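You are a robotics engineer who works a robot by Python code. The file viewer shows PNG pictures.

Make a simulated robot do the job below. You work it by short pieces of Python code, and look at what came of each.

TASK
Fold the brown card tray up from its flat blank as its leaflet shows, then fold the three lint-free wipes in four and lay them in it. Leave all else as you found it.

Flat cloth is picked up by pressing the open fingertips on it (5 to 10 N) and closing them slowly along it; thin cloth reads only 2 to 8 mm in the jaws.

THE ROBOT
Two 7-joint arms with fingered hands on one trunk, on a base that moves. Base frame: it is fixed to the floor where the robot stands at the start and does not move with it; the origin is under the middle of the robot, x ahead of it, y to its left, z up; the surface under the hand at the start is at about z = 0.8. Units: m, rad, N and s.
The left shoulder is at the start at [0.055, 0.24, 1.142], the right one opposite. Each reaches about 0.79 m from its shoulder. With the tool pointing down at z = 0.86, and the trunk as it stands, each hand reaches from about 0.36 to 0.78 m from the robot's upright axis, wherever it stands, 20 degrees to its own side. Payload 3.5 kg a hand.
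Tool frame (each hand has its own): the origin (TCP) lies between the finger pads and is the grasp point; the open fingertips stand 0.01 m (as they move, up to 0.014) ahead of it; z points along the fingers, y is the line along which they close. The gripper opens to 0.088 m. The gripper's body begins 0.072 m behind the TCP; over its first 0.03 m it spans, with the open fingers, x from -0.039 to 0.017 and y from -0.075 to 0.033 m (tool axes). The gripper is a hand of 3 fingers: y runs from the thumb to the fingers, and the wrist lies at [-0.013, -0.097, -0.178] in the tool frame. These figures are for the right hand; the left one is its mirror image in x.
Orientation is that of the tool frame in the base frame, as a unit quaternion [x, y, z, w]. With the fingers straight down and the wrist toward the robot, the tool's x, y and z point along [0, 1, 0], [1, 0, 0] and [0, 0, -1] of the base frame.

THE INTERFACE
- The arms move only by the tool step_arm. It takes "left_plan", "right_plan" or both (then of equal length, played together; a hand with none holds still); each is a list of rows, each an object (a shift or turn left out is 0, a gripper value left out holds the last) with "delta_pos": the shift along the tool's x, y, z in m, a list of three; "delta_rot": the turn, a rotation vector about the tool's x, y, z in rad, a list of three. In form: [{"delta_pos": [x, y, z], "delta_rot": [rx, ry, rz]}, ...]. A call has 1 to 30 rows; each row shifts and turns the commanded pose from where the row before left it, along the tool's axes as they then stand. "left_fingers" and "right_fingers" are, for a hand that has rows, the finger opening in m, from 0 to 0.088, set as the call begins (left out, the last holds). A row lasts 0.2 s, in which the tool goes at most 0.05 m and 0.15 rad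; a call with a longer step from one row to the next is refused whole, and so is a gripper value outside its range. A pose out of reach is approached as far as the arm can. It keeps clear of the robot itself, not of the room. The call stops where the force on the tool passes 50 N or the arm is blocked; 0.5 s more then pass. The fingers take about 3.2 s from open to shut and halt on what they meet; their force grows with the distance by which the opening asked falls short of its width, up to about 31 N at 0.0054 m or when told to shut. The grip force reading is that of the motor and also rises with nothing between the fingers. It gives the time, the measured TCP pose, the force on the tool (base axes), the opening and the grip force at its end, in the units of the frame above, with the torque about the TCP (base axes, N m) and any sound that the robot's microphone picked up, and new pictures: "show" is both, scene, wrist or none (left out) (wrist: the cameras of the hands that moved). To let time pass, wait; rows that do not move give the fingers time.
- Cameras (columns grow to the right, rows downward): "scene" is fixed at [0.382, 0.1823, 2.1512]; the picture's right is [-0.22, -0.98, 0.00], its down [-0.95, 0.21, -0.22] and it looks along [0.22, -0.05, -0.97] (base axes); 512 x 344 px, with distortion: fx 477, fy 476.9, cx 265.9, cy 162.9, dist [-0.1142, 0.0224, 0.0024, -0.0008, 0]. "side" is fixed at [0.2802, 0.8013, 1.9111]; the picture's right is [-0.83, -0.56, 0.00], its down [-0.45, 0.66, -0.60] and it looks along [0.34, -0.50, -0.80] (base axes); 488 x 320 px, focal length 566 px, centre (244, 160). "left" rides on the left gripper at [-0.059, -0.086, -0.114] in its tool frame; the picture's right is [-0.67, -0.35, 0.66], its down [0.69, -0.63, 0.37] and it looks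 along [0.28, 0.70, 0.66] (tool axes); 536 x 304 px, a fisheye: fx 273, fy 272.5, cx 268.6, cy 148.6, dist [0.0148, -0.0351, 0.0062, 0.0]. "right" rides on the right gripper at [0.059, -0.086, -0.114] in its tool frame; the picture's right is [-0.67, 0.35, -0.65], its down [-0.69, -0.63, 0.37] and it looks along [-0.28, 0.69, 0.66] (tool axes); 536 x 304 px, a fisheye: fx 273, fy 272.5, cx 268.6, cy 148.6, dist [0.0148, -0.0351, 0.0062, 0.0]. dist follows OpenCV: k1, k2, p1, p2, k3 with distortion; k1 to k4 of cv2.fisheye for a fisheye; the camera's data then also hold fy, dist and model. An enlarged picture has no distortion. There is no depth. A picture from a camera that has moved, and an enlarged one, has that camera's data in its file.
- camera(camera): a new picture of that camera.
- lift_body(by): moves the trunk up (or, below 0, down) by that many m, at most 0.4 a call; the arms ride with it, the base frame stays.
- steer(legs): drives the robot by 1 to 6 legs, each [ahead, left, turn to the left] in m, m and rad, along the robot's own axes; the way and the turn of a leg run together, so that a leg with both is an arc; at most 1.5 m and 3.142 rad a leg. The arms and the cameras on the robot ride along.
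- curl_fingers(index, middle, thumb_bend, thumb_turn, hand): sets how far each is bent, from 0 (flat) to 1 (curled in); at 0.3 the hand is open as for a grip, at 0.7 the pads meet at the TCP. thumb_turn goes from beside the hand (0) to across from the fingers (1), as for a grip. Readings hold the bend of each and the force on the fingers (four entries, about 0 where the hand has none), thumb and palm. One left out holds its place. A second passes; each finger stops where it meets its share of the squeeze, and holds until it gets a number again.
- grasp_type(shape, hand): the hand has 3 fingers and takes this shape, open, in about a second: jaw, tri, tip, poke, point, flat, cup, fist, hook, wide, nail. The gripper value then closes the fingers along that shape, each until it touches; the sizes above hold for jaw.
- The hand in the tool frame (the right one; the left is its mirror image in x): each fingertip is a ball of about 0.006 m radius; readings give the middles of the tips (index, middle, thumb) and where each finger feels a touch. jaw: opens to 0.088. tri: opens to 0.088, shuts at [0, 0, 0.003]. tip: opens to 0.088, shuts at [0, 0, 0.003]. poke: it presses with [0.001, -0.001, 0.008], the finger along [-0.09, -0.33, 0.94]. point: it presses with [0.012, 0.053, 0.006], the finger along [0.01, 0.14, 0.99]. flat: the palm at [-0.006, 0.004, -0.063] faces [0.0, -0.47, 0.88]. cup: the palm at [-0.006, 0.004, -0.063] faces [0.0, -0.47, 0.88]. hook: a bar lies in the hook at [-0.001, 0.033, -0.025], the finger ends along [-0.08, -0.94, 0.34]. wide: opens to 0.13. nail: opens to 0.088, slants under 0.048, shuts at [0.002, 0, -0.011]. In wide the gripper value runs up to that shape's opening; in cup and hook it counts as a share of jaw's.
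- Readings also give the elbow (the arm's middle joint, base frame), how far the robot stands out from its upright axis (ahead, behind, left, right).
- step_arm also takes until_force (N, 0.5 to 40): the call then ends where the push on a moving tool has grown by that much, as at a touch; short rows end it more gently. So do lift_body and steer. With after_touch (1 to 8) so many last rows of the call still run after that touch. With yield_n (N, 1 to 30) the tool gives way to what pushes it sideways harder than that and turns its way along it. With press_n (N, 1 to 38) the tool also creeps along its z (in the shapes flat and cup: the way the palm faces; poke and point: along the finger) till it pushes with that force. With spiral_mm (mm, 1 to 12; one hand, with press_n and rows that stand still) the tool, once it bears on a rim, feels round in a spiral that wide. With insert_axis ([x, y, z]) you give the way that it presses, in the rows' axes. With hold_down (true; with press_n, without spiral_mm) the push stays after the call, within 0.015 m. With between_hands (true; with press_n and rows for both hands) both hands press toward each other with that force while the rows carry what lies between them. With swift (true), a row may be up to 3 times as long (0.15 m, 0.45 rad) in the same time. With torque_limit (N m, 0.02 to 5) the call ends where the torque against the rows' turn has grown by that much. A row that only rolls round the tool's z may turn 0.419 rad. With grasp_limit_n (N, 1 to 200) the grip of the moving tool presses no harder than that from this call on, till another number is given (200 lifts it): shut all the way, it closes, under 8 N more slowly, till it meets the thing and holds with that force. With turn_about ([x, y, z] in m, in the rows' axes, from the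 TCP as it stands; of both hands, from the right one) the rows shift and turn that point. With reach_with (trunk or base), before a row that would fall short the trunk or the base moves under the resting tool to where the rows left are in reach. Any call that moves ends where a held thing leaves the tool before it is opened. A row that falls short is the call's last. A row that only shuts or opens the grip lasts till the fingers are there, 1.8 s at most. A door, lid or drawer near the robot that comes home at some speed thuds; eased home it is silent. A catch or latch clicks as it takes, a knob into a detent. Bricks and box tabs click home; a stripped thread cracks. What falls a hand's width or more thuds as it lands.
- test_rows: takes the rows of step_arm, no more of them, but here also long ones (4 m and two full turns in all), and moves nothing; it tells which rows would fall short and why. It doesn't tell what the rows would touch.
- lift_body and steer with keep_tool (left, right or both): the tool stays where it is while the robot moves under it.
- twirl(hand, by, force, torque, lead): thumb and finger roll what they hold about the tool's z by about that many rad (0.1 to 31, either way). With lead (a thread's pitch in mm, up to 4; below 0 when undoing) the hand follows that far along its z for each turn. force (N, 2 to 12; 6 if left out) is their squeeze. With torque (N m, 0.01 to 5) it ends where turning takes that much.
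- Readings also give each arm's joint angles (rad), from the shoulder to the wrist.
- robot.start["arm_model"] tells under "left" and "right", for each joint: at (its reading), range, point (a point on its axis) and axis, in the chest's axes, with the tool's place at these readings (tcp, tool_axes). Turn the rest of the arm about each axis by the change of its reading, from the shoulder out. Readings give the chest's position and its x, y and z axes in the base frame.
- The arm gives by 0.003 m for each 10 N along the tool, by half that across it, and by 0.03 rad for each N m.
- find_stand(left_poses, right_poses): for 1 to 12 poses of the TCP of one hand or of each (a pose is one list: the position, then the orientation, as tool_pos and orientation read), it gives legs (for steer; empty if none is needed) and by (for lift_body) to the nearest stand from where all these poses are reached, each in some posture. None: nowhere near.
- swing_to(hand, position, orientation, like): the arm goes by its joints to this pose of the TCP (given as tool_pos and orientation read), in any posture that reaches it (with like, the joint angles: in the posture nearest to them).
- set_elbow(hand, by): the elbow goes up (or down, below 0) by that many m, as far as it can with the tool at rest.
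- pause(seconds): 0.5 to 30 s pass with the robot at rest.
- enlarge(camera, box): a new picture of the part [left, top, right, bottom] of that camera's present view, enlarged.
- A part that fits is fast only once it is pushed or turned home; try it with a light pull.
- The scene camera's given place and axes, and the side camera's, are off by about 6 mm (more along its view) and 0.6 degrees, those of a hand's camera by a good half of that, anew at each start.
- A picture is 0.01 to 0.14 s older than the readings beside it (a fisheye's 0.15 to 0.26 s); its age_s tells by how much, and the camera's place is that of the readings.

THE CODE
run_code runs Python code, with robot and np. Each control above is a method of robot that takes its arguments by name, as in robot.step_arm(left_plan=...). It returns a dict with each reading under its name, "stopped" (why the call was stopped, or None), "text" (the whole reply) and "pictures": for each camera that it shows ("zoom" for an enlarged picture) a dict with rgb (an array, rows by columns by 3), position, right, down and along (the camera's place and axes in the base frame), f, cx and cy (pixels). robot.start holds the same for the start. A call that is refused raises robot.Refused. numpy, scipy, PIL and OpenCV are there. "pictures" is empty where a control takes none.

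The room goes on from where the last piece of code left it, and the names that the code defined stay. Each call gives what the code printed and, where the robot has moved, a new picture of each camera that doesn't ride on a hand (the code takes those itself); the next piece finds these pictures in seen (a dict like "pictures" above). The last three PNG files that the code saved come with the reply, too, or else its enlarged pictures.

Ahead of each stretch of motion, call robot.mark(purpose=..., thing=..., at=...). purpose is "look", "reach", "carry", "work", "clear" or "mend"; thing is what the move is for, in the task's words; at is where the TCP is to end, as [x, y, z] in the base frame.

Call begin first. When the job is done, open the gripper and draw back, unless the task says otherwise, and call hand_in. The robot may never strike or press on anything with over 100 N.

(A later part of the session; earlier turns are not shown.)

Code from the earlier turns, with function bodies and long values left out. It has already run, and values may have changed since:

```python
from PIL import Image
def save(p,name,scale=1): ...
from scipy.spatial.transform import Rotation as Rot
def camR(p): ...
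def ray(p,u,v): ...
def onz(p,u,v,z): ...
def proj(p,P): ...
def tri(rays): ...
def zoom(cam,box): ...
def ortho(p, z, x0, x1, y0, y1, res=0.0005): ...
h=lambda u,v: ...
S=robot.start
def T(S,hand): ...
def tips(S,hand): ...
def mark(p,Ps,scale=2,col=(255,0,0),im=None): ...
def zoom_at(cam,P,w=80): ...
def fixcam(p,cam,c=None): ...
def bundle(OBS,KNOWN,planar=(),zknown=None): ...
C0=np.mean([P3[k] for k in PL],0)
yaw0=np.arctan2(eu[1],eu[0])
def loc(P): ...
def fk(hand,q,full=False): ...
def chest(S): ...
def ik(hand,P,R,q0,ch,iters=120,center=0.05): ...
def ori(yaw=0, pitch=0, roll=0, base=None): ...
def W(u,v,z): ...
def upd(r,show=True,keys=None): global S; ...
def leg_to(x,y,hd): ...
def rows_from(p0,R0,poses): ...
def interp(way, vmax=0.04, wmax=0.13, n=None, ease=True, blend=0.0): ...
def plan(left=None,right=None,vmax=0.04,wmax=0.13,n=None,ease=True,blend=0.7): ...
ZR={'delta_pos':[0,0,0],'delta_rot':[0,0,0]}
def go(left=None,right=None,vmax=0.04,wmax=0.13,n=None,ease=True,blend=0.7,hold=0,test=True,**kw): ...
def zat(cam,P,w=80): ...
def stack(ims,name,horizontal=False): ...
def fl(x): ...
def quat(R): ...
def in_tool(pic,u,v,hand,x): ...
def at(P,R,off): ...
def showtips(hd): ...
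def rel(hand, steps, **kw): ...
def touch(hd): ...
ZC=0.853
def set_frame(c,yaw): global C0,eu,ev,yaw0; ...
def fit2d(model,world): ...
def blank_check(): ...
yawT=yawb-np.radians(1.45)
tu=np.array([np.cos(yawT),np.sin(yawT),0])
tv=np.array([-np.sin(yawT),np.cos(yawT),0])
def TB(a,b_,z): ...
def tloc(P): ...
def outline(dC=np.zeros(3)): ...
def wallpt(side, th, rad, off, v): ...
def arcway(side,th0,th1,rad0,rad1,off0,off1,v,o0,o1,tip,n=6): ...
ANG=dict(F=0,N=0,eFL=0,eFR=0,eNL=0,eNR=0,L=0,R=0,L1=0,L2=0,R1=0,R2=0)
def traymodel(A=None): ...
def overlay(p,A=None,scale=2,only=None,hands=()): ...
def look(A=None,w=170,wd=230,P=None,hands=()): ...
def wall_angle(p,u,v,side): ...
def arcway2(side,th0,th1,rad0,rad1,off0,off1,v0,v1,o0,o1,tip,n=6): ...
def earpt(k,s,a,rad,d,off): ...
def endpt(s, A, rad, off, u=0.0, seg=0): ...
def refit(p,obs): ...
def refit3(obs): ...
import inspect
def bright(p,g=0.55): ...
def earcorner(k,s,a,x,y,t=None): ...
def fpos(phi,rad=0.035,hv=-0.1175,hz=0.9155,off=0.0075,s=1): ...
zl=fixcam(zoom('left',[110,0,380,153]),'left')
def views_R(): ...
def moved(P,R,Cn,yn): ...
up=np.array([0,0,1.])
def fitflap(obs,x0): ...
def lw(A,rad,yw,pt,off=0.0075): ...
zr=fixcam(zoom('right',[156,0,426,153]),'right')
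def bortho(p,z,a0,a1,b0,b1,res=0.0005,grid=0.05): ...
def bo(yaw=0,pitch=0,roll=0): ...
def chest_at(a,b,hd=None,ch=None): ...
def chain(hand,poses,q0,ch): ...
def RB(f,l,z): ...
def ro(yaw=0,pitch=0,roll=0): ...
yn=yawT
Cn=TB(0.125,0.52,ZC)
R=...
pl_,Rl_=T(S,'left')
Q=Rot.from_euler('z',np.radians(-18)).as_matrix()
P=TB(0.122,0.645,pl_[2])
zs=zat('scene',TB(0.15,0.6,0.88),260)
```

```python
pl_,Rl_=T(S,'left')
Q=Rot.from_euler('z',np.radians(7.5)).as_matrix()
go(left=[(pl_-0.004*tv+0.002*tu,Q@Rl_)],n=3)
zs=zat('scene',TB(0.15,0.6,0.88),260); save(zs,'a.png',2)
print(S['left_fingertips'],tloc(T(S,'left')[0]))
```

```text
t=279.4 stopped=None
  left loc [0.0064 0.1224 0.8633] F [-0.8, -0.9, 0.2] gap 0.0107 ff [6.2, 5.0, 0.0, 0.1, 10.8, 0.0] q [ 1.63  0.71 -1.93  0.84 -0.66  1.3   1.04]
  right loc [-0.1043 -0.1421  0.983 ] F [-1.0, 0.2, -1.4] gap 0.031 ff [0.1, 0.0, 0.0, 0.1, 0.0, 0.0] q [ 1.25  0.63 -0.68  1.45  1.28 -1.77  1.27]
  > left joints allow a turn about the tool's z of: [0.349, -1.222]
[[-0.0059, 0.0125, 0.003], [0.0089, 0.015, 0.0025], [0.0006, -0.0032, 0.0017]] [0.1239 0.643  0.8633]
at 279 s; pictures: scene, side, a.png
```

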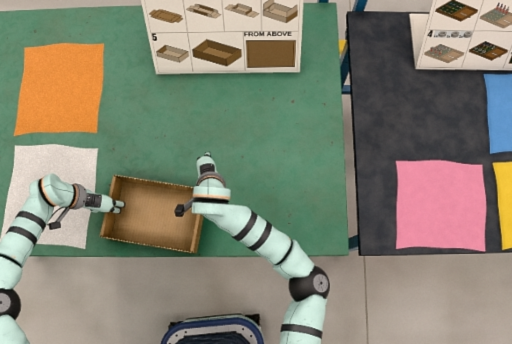

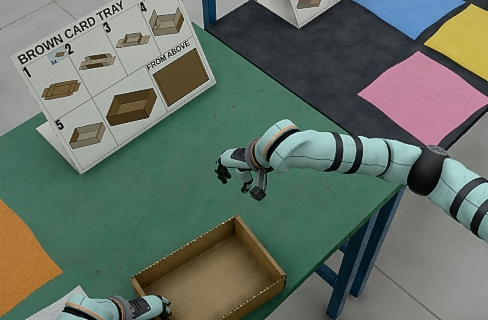

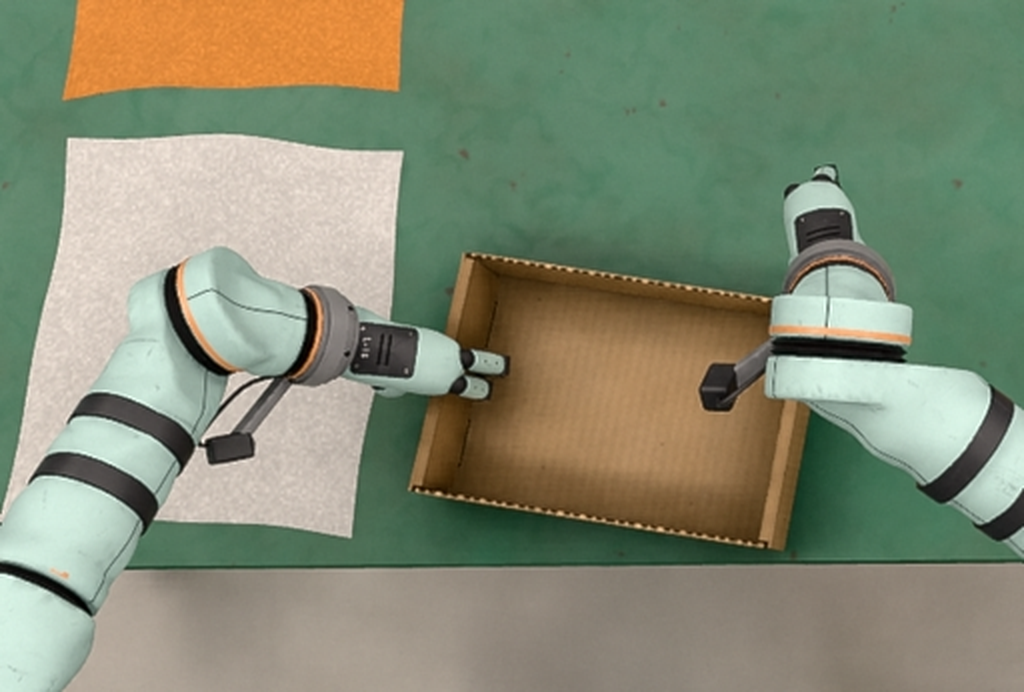

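```python
pl_,Rl_=T(S,'left')
wl=[(pl_+0.085*up,Rl_),(RB(0.64,0.11,0.985),ro(-5))]
pl2=plan(left=wl,vmax=0.035,wmax=0.13); pl2['left_plan']=[ZR]*3+pl2['left_plan']
print(robot.test_rows(**pl2)['text'])
robot.mark(purpose='clear',thing='card tray',at=fl(wl[-1][0]))
r=upd(robot.step_arm(**pl2,left_fingers=0.032,grasp_limit_n=200))
zs=zat('scene',TB(0.12,0.52,0.88),170); save(zs,'a.png',2)
st=TB(-0.385,0.83,0)
robot.mark(purpose='reach',thing='white wipe',at=fl(TB(0.255,0.94,0.985)))
r=upd(robot.steer(legs=[leg_to(st[0],st[1],yawT)]))
def where():
    print('robot',tloc([*S['robot x, y, heading'][:2],0]).round(3),round(np.degrees(S['robot x, y, heading'][2]-yawT),1),'L',tloc(T(S,'left')[0]).round(4),'R',tloc(T(S,'right')[0]).round(4))
where()
def cam(c): return fixcam(robot.camera(camera=c)['pictures'][c],c)
pl=cam('left'); pr=cam('right'); save(pl,'b.png',2); save(pr,'c.png',2)
```

```text
left hand would fall short: row 17, 18, 19, 20 (row 17: joint 3, 7 at its end (1 is at the shoulder); short by 0.003 m and 0.07 rad; another posture of the arm reaches the last pose; with reach_with the robot looks for a place from which the rows are in reach)
left fingertips at the last pose, as now bent (base frame): [[0.684, 0.502, 0.982], [0.689, 0.516, 0.982], [0.67, 0.512, 0.984]]
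t=284.1 stopped=None
  left loc [0.0124 0.0694 0.9765] F [-1.1, -0.7, -0.6] gap 0.032 ff [0.0, 0.0, 0.1, 0.1, 0.0, 0.0] q [ 2.29  0.64 -2.56  1.46 -0.49  0.23  3.02]
  right loc [-0.1041 -0.142   0.9829] F [-0.5, 0.5, -0.9] gap 0.031 ff [0.1, 0.1, 0.1, 0.1, 0.0, 0.0] q [ 1.25  0.62 -0.68  1.45  1.27 -1.77  1.27]
  > left hand out of reach, approached as far as the arm can: row 17 (row 17: joint 3, 7 at its end (1 is at the shoulder); short by 0.003 m and 0.07 rad)
  > left joints allow a turn about the tool's z of: [1.222, 0.0]
t=286.8 stopped=None
  left loc [0.2951 0.2977 0.9773] F [-0.4, 1.0, 0.3] gap 0.032 ff [0.1, 0.1, 0.0, 0.1, 0.0, 0.0] q [ 2.29  0.64 -2.57  1.46 -0.48  0.22  3.02]
  right loc [0.1567 0.0993 0.9832] F [0.4, 0.7, -0.8] gap 0.031 ff [0.0, 0.0, 0.0, 0.0, 0.0, 0.1] q [ 1.25  0.62 -0.68  1.45  1.28 -1.77  1.27]
robot [-0.382  0.842  0.   ] -0.5 L [0.2494 0.9565 0.9773] R [0.2579 0.7147 0.9832]
at 287 s; pictures: scene, side, a.png, b.png, c.png
```

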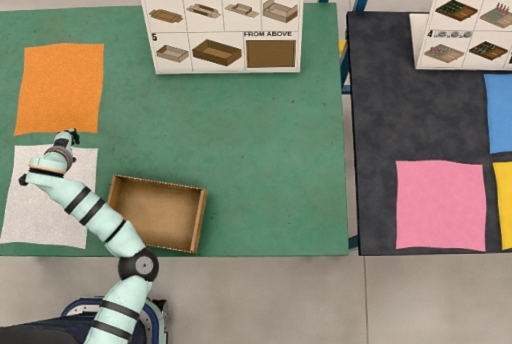

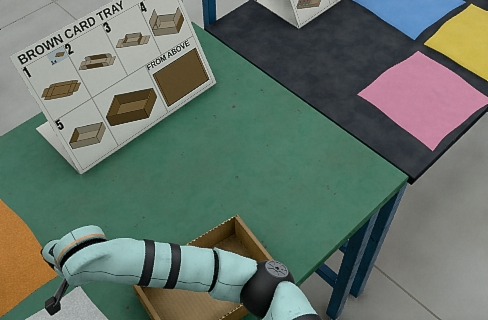

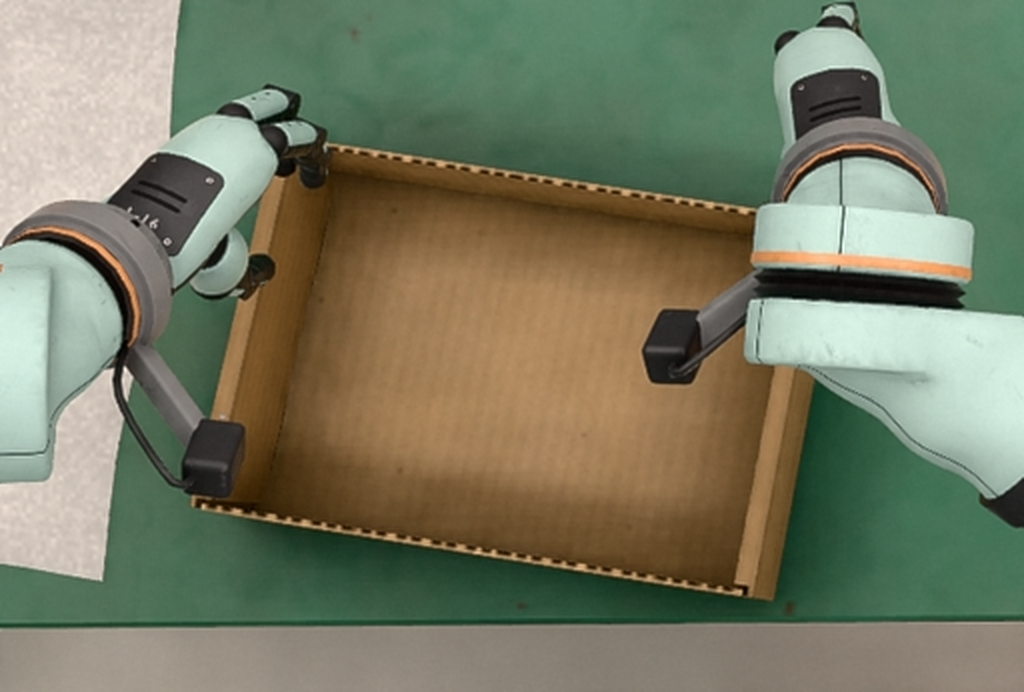

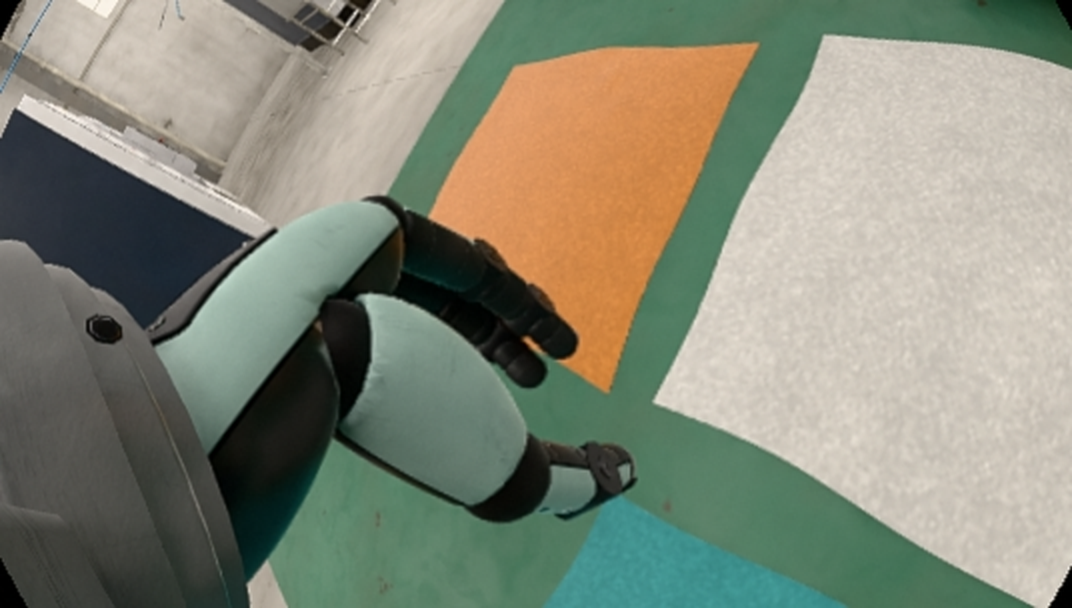

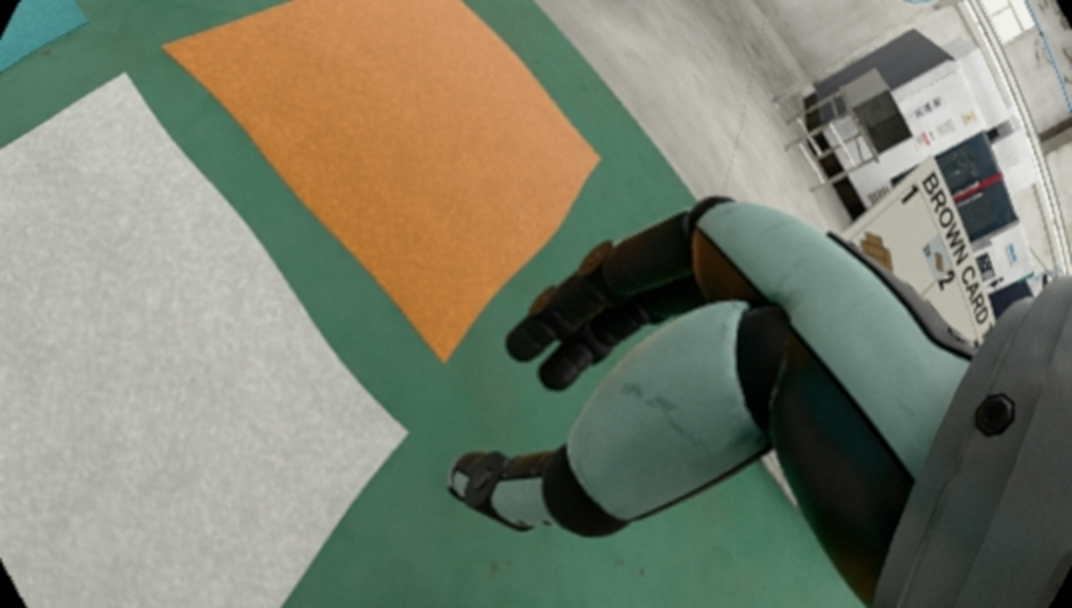

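```python
set_frame(TB(0.105,0.52,ZC),yawT-0.15)
refit3([(zs,(.083,-.1205,.062),(762,212)),(zs,(-.083,.1205,.062),(200,504)),(zs,(-.083,-.1205,.062),(762,595))])
print('tray',tloc(C0),np.degrees(yaw0-yawT))
def bp(p,px,z=0.852): return tloc(onz(p,*h(*px),z)).round(4)[:2].tolist()
print('left cam: white FL,FR',bp(pl,(653,402)),bp(pl,(823,35)),'orange NL,NR',bp(pl,(609,392)),bp(pl,(759,43)),'teal FR',bp(pl,(624,497)))
print('right cam: white FL,FR',bp(pr,(126,73)),bp(pr,(408,433)),'orange NL,NR',bp(pr,(162,46)),bp(pr,(446,363)),'teal FR',bp(pr,(88,22)))
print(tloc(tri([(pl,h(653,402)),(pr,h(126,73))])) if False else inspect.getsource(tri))
```

```text
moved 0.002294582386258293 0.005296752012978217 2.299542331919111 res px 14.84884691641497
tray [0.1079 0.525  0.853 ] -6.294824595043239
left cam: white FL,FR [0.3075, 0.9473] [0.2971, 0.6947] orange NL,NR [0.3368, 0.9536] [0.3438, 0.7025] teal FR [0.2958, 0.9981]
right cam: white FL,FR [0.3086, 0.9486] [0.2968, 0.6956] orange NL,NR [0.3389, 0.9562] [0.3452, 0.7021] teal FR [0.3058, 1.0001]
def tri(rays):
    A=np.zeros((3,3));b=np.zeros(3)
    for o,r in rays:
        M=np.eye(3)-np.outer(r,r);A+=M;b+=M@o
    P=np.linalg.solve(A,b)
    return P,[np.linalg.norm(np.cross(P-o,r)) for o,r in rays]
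at 287 s; pictures: none, as the robot has not moved
```

```python
PL=TB(0.298,0.928,0.866); PR=TB(0.287,0.715,0.866)
robot.mark(purpose='reach',thing='far corners of the white wipe',at=fl(PL))
Ph=TB(0.285,0.935,0.955)
q,e,m,el=ik('left',Ph,bo(0),np.array(S['right_joint angles']),chest(S)); print(q,e)
r=upd(robot.swing_to(hand='left',position=fl(Ph),orientation=fl(quat(bo(0))),like=fl(q)))
where()
go(left=[(PL+0.02*up,bo(0)),(PL,bo(0))],right=[(PR+0.02*up,bo(0)),(PR,bo(0))],vmax=0.025)
where()
def wr_views(tag=''):
    global pl,pr
    pl=cam('left'); pr=cam('right'); save(pl,'a.png',2); save(pr,'b.png',2)
wr_views()
print([tloc(t).round(4) for t in tips(S,'left')],[tloc(t).round(4) for t in tips(S,'right')])
```

```text
[ 1.318   0.5333 -0.7961  1.2467  1.1736 -1.6329  1.3168] 2.1305373301209655e-06
t=289.4 stopped=None
  left loc [0.1305 0.4273 0.9549] F [0.3, -0.1, 1.0] gap 0.0318 ff [0.1, 0.0, 0.0, 0.1, 0.0, 0.0] q [ 1.31  0.53 -0.78  1.28  1.17 -1.67  1.34]
  right loc [0.1292 0.2072 0.983 ] F [-0.2, -0.9, -1.1] gap 0.031 ff [0.1, 0.0, 0.1, 0.0, 0.1, 0.0] q [ 1.25  0.63 -0.68  1.45  1.28 -1.77  1.28]
robot [-0.382  0.842  0.   ] -0.5 L [0.2844 0.9354 0.9549] R [0.259  0.7168 0.983 ]
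t=291.5 stopped=None
  left loc [0.1447 0.4207 0.8658] F [-0.7, -0.1, 0.2] gap 0.0318 ff [0.1, 0.1, 0.1, 0.0, 0.0, 0.0] q [ 1.23  0.43 -0.84  1.08  0.98 -1.4   1.23]
  right loc [0.1573 0.2092 0.8659] F [-0.4, -0.2, 0.3] gap 0.031 ff [0.1, 0.0, 0.0, 0.0, 0.0, 0.0] q [ 1.14  0.5  -0.76  1.2   0.98 -1.44  1.17]
  > left joints allow a turn about the tool's z of: [1.047, -0.873]
  > right joints allow a turn about the tool's z of: [1.047, -1.222]
robot [-0.382  0.842  0.   ] -0.5 L [0.2979 0.9273 0.8658] R [0.2872 0.7157 0.8659]
[array([0.3202, 0.9225, 0.8628]), array([0.3202, 0.9376, 0.8634]), array([0.275 , 0.9269, 0.8619])] [array([0.309 , 0.7208, 0.8617]), array([0.3091, 0.7064, 0.8621]), array([0.2644, 0.7145, 0.8622])]
at 292 s; pictures: scene, side, a.png, b.png
```

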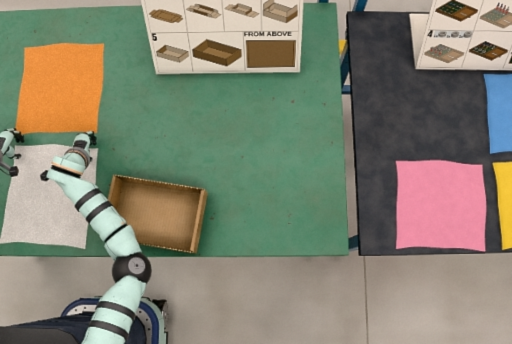

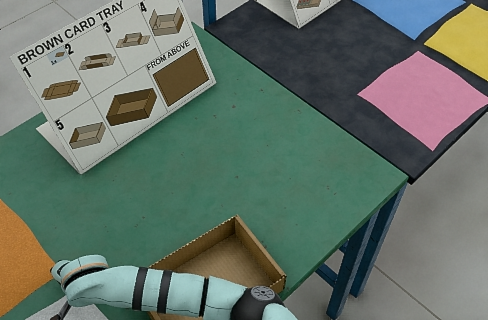

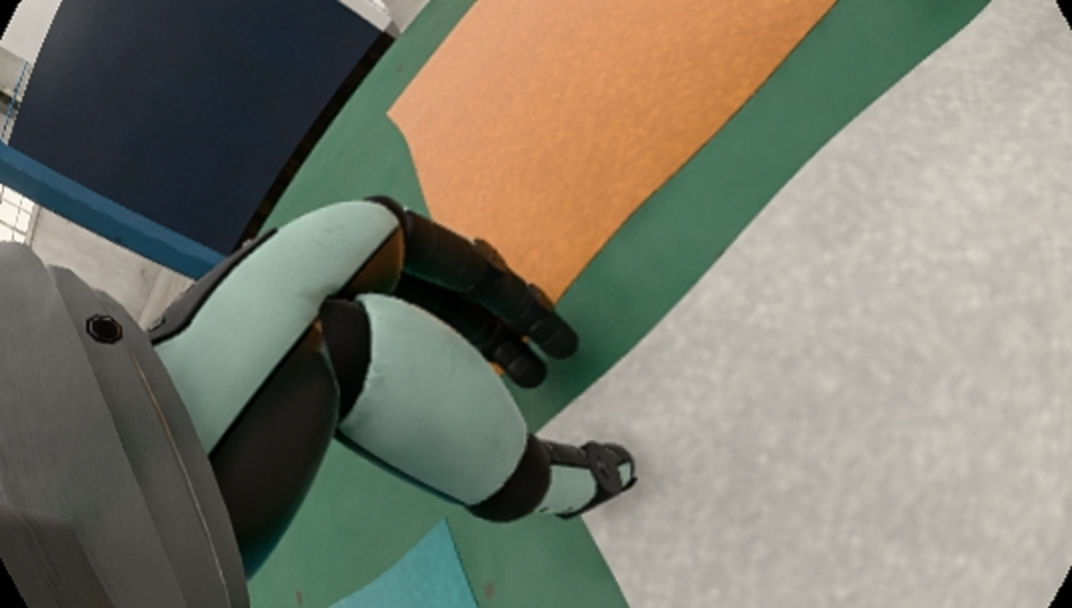

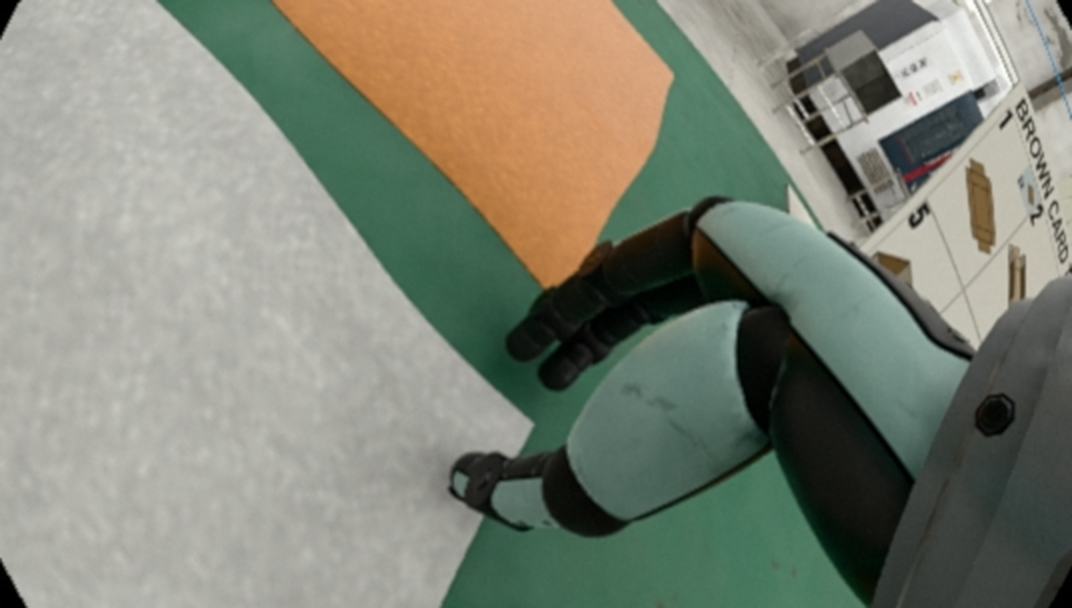

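```python
def st():
    for hd in ('left','right'):
        print(' ',hd,tloc(T(S,hd)[0]).round(4),'F',S[hd+'_contact_force'],'gap',S[hd+'_finger_gap'],'grip',S[hd+'_finger_force'],'ff',S[hd+'_finger forces'],'tips',np.round(S[hd+'_fingertips'],4).tolist())
def do(**kw):
    r=upd(robot.step_arm(**kw),show=False); print('t=%.1f'%S['time'],r.get('stopped') or '',[l for l in r['text'].split('\n') if l.startswith(('heard','stopped')) or 'reach' in l]); st(); return r
robot.mark(purpose='work',thing='pinch the far corners of the white wipe',at=fl(PL-0.006*up))
do(left_plan=[ZR]*4,right_plan=[ZR]*4,press_n=6)
do(left_plan=[ZR]*8,right_plan=[ZR]*8,press_n=6,left_fingers=0,right_fingers=0,grasp_limit_n=15)
def wz(box=110):
    global pl,pr,zl,zr
    zl=fixcam(zoom('left',[290-box/2,205-box/2,290+box/2,205+box/2]),'left'); zr=fixcam(zoom('right',[246-box/2,205-box/2,246+box/2,205+box/2]),'right')
    im=Image.new('RGB',(2*536,536)); 
    for i,z in enumerate((zl,zr)): im.paste(Image.fromarray(np.asarray(bright(z,0.8)['rgb']).astype(np.uint8)).resize((536,536)),(536*i,0))
    im.save('c.png')
wr_views(); wz()
```

```text
t=292.8  []
  left [0.2968 0.9273 0.8603] F [0.4, -0.3, 7.0] gap 0.032 grip 0.0 ff [0.0, 0.0, 0.1, 0.0, 0.1, 0.0] tips [[-0.0048, 0.0223, 0.003], [0.0103, 0.0223, 0.0024], [0.0, -0.021, 0.0026]]
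  right [0.2859 0.7164 0.8602] F [0.4, -1.0, 6.6] gap 0.0325 grip 0.1 ff [0.1, 0.0, 0.0, 0.0, 0.0, 0.0] tips [[0.0052, 0.022, 0.0027], [-0.0094, 0.0219, 0.0039], [-0.0007, -0.0222, 0.0018]]
t=296.4  []
  left [0.2973 0.9266 0.8613] F [-0.7, -2.0, 5.5] gap 0.0 grip 14.6 ff [0.0, 0.0, 0.0, 0.0, 0.0, 0.1] tips [[-0.0064, 0.0025, 0.0037], [0.0083, -0.0018, 0.0038], [-0.0016, -0.007, 0.0035]]
  right [0.2861 0.7171 0.8604] F [-0.6, 1.1, 5.7] gap 0.0 grip 15.1 ff [0.1, 0.2, 0.0, 0.0, 0.0, 0.1] tips [[0.0053, 0.0011, 0.0028], [-0.0075, -0.0006, 0.004], [-0.0003, -0.009, 0.0035]]
at 296 s; pictures: scene, side, a.png, b.png, c.png
```

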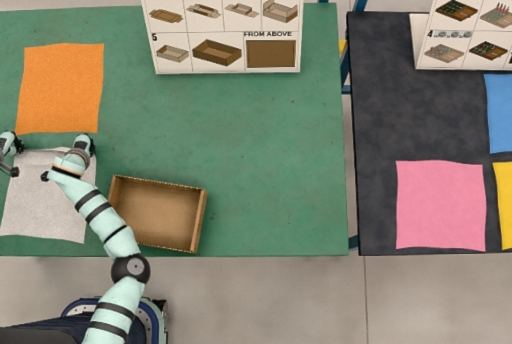

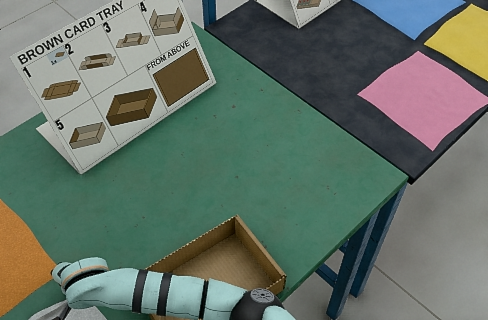

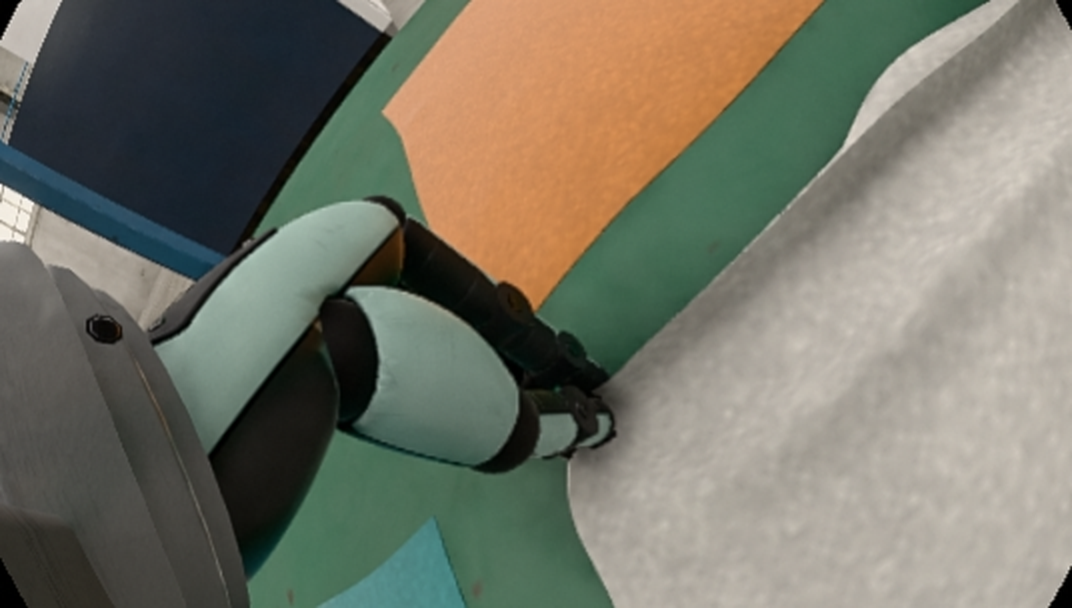

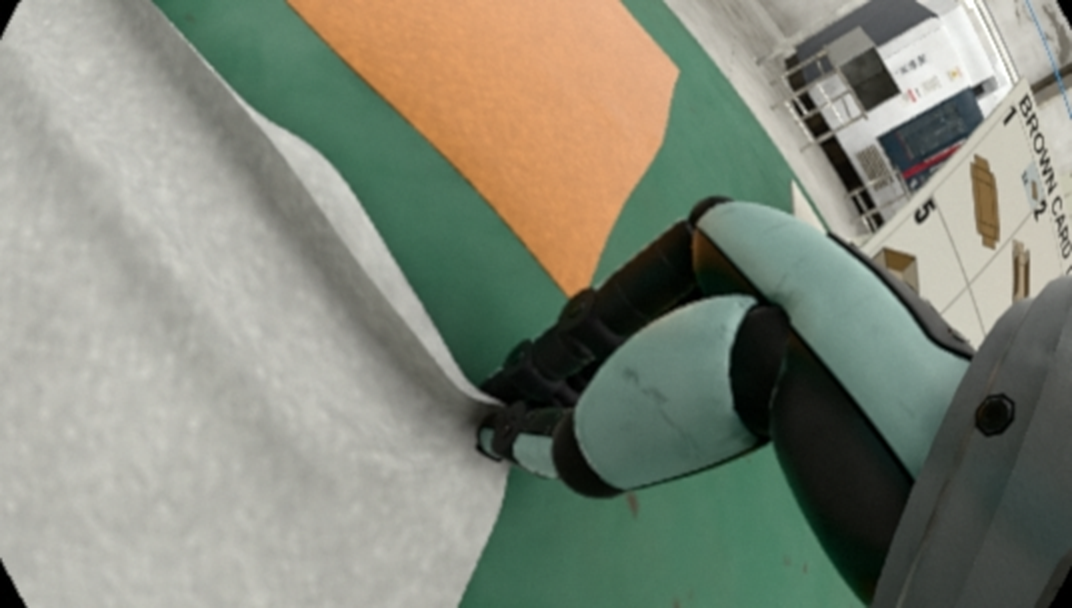

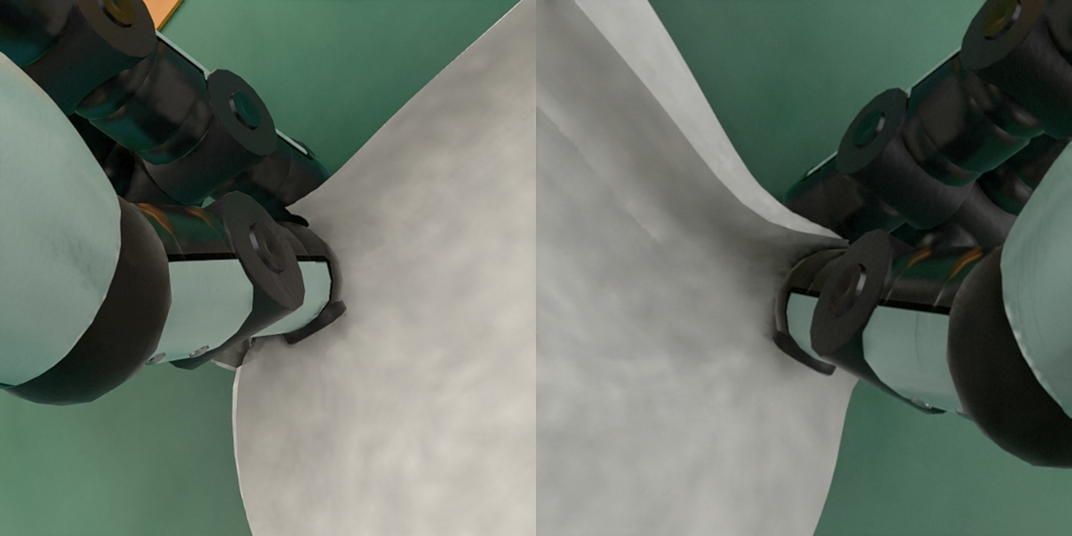

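```python
zs=zat('scene',TB(0.16,0.85,0.853),190); bortho(zs,0.852,-0.02,0.36,0.66,1.02).save('c.png')
pL=tloc(T(S,'left')[0]); pR=tloc(T(S,'right')[0])
def bgo(left=None,right=None,vmax=0.03,wmax=0.13,n=None,hold=0,blend=0.7,**kw):
    pl_=plan(left,right,vmax,wmax,n,True,blend)
    for k in pl_: pl_[k]+=[ZR]*hold
    t=robot.test_rows(**pl_)['text']
    if not t.startswith('every row'): print('TEST',t[:600]); raise RuntimeError('out of reach')
    return do(**pl_,**kw)
def path(p0,steps,yaw=0): return [(TB(p0[0]+s[0],p0[1]+s[1],p0[2]+s[2]),bo(yaw)) for s in steps]
steps=[(-0.008,0.0005,0.025),(-0.045,0.002,0.07),(-0.105,0.006,0.098)]
robot.mark(purpose='work',thing='first fold of the white wipe',at=fl(TB(0.06,0.94,0.87)))
bgo(left=path(pL,steps),right=path(pR,steps),vmax=0.02)
wr_views()
```

```text
t=298.7  []
  left [0.1931 0.933  0.9567] F [-1.2, -1.5, -0.9] gap 0.0 grip 15.7 ff [0.0, 0.0, 0.0, 0.1, 0.0, 0.1] tips [[-0.0067, 0.0033, 0.0035], [0.0083, -0.0018, 0.0038], [-0.0016, -0.007, 0.0035]]
  right [0.182  0.7224 0.9543] F [0.5, 1.0, -2.1] gap 0.0 grip 15.2 ff [0.1, 0.1, 0.0, 0.0, 0.0, 0.1] tips [[0.0053, 0.0011, 0.0028], [-0.007, 0.0006, 0.0038], [-0.0003, -0.009, 0.0035]]
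at 299 s; pictures: scene, side, c.png, a.png, b.png
```

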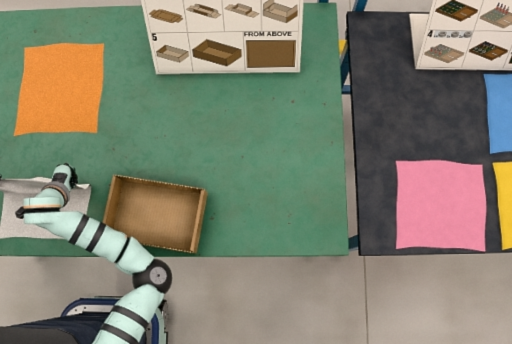

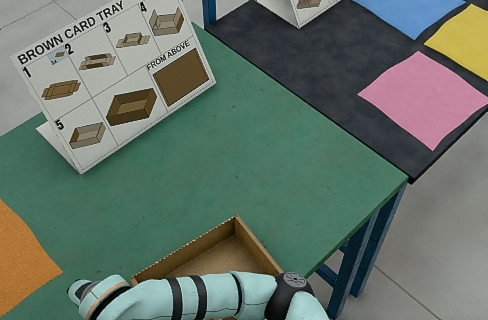

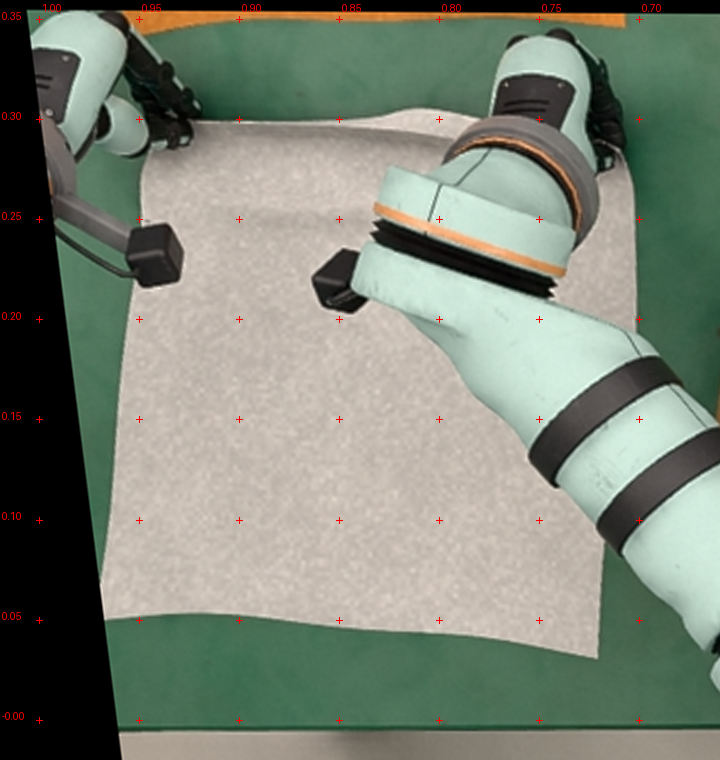

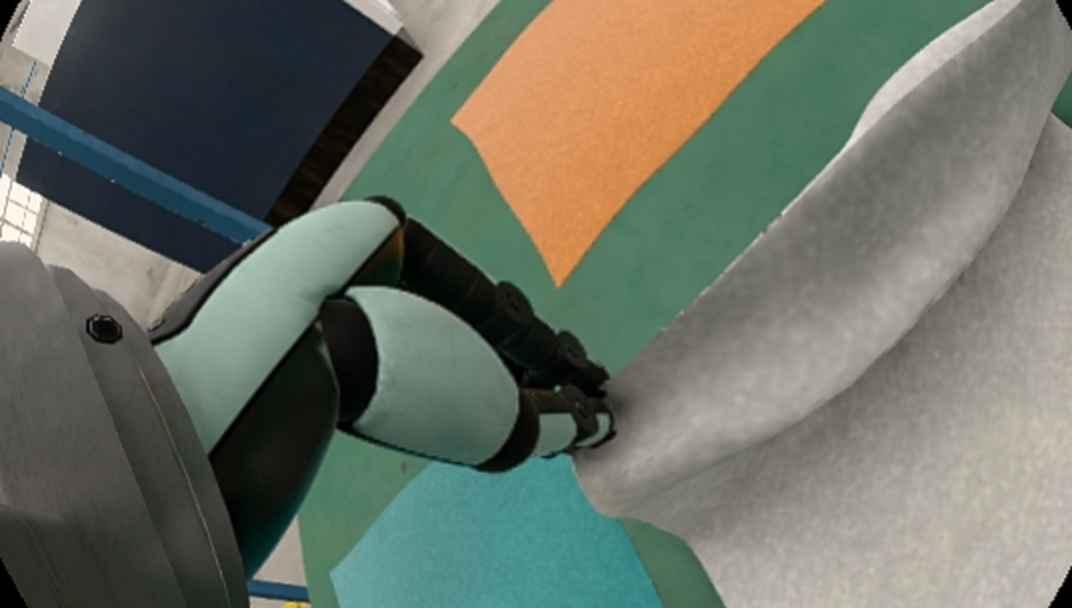

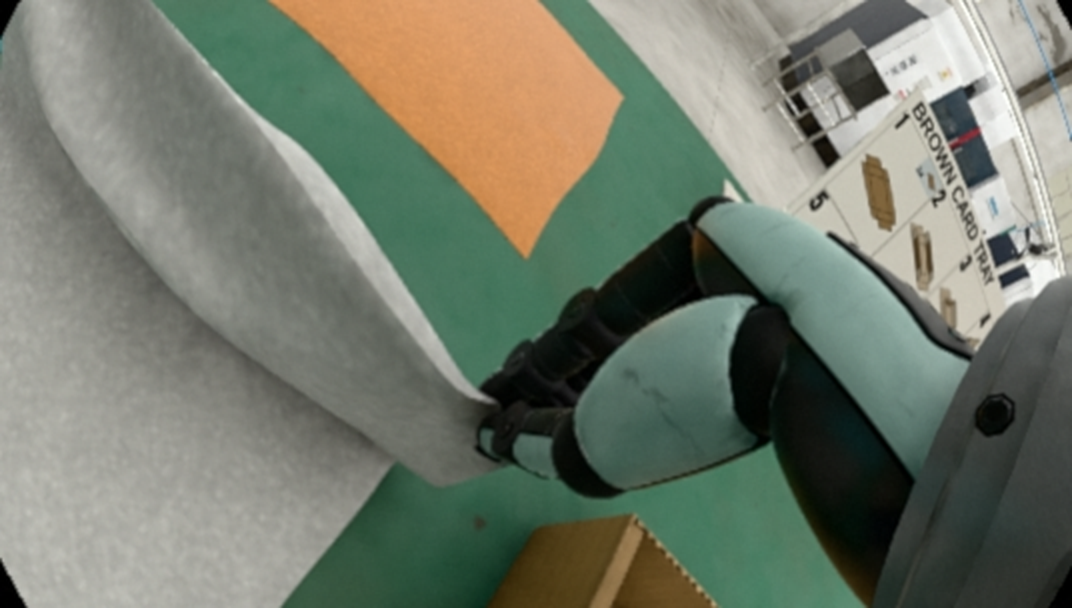

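```python
zs=zat('scene',TB(0.14,0.85,0.88),150); save(zs,'a.png',2)
z1=fixcam(zoom('right',[140,130,340,300]),'right'); save(bright(z1,0.8),'b.png',2)
z1=fixcam(zoom('left',[200,130,400,300]),'left'); save(bright(z1,0.8),'c.png',2)
```

```text
at 299 s; pictures: a.png, b.png, c.png
```

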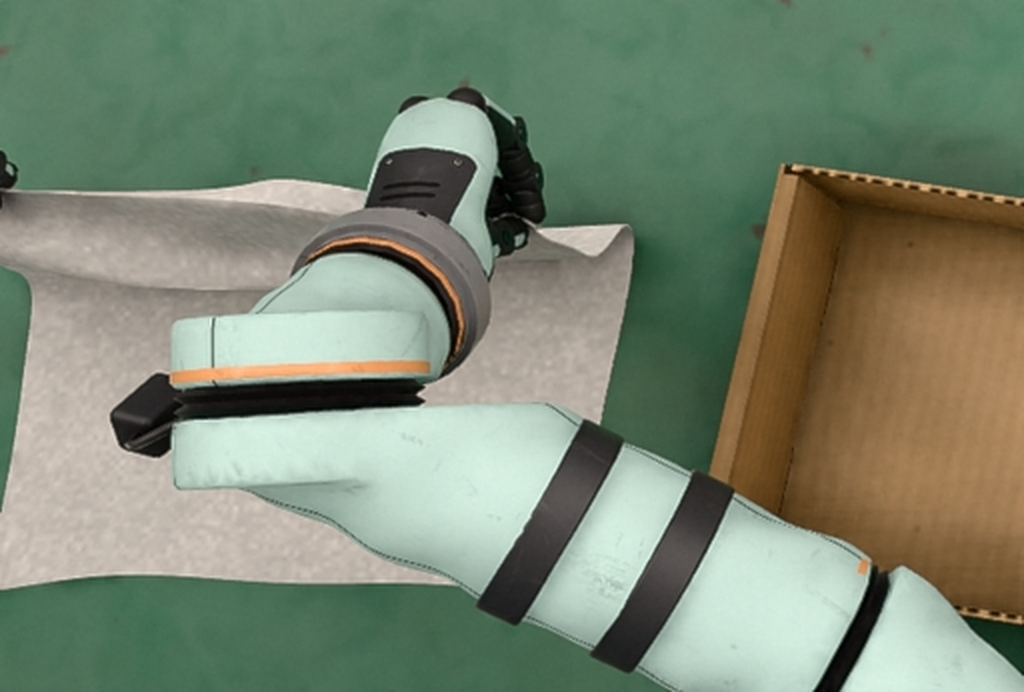

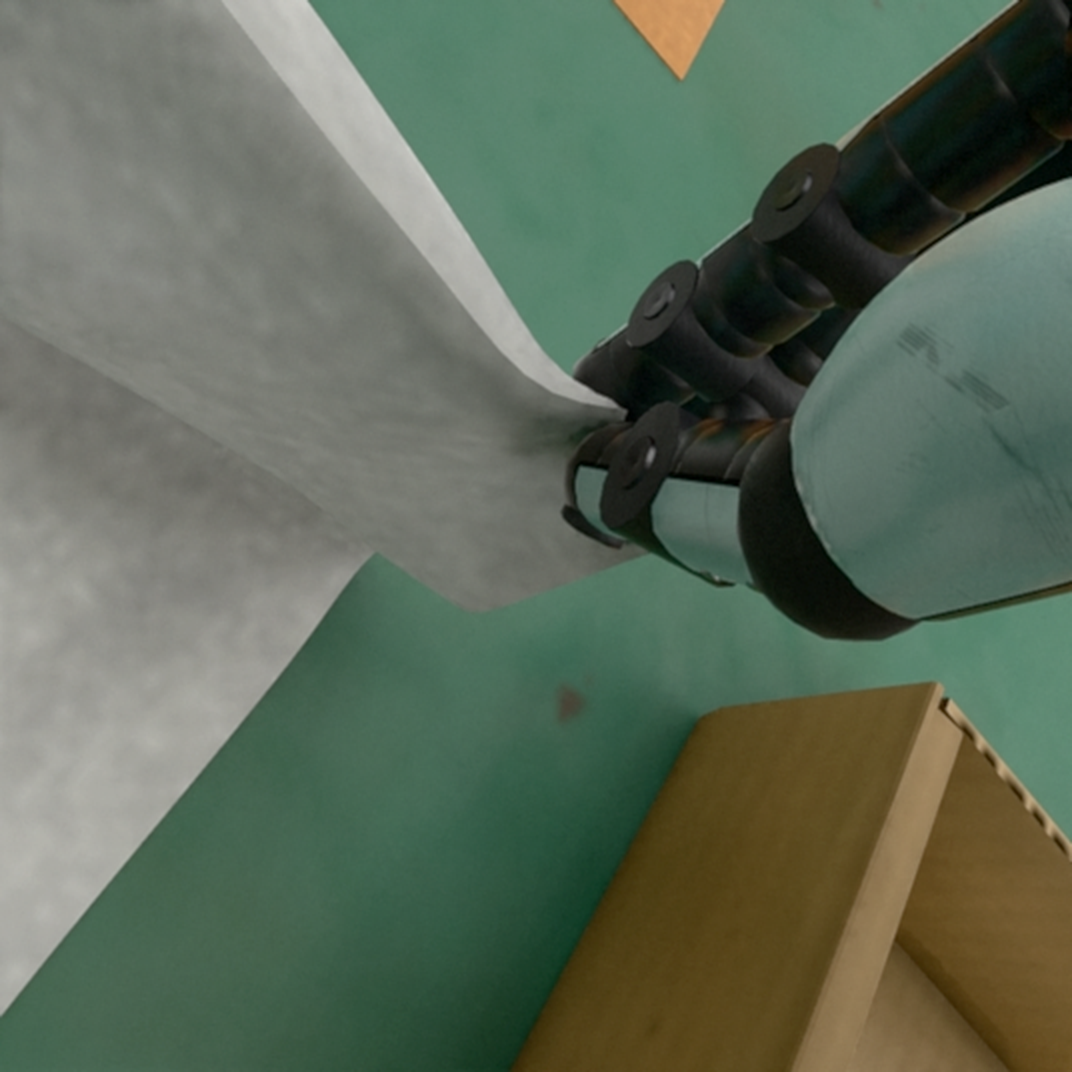

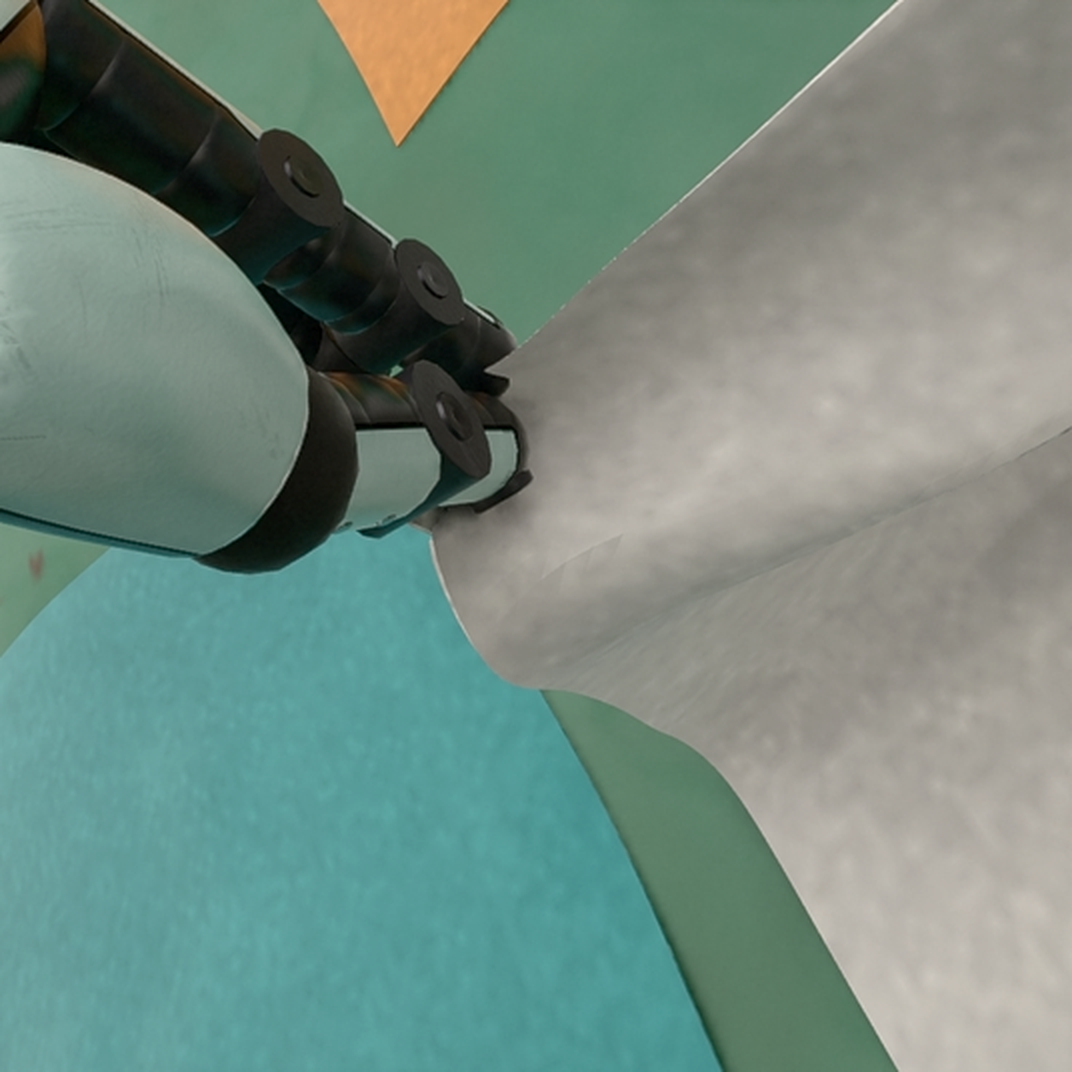

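```python
def pp(a,b,z,yaw=0,pitch=0): return (TB(a,b,z),bo(yaw,pitch))
wl=[pp(0.143,0.937,0.957,0,8),pp(0.103,0.941,0.928,0,16),pp(0.082,0.943,0.893,0,22)]
wr=[pp(0.128,0.728,0.957,0,8),pp(0.087,0.732,0.928,0,16),pp(0.065,0.734,0.893,0,22)]
print(robot.test_rows(**plan(wl+[pp(0.062,0.943,0.872,0,25)],wr+[pp(0.045,0.734,0.872,0,25)]))['text'])
bgo(left=wl,right=wr,vmax=0.02)
wr_views()
zs=zat('scene',TB(0.14,0.85,0.88),150); bortho(zs,0.856,-0.02,0.30,0.66,1.02,res=0.0004).save('c.png')
```

```text
every row is in reach
left fingertips at the last pose, as now bent (base frame): [[0.644, 0.867, 0.87], [0.642, 0.882, 0.868], [0.635, 0.875, 0.866]]
right fingertips at the last pose, as now bent (base frame): [[0.582, 0.678, 0.869], [0.579, 0.667, 0.868], [0.573, 0.674, 0.866]]
t=301.5  []
  left [0.0819 0.9419 0.8931] F [-0.1, -1.4, 0.4] gap 0.0 grip 15.0 ff [0.1, 0.1, 0.0, 0.0, 0.0, 0.0] tips [[-0.0067, 0.0033, 0.0035], [0.0079, -0.001, 0.0034], [-0.0016, -0.007, 0.0035]]
  right [0.0651 0.7336 0.8931] F [0.7, -1.2, -0.3] gap 0.0 grip 15.0 ff [0.0, 0.0, 0.0, 0.0, 0.0, 0.0] tips [[0.0053, 0.0011, 0.0028], [-0.0084, 0.0005, 0.003], [-0.0013, -0.009, 0.0028]]
at 302 s; pictures: scene, side, a.png, b.png, c.png
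```

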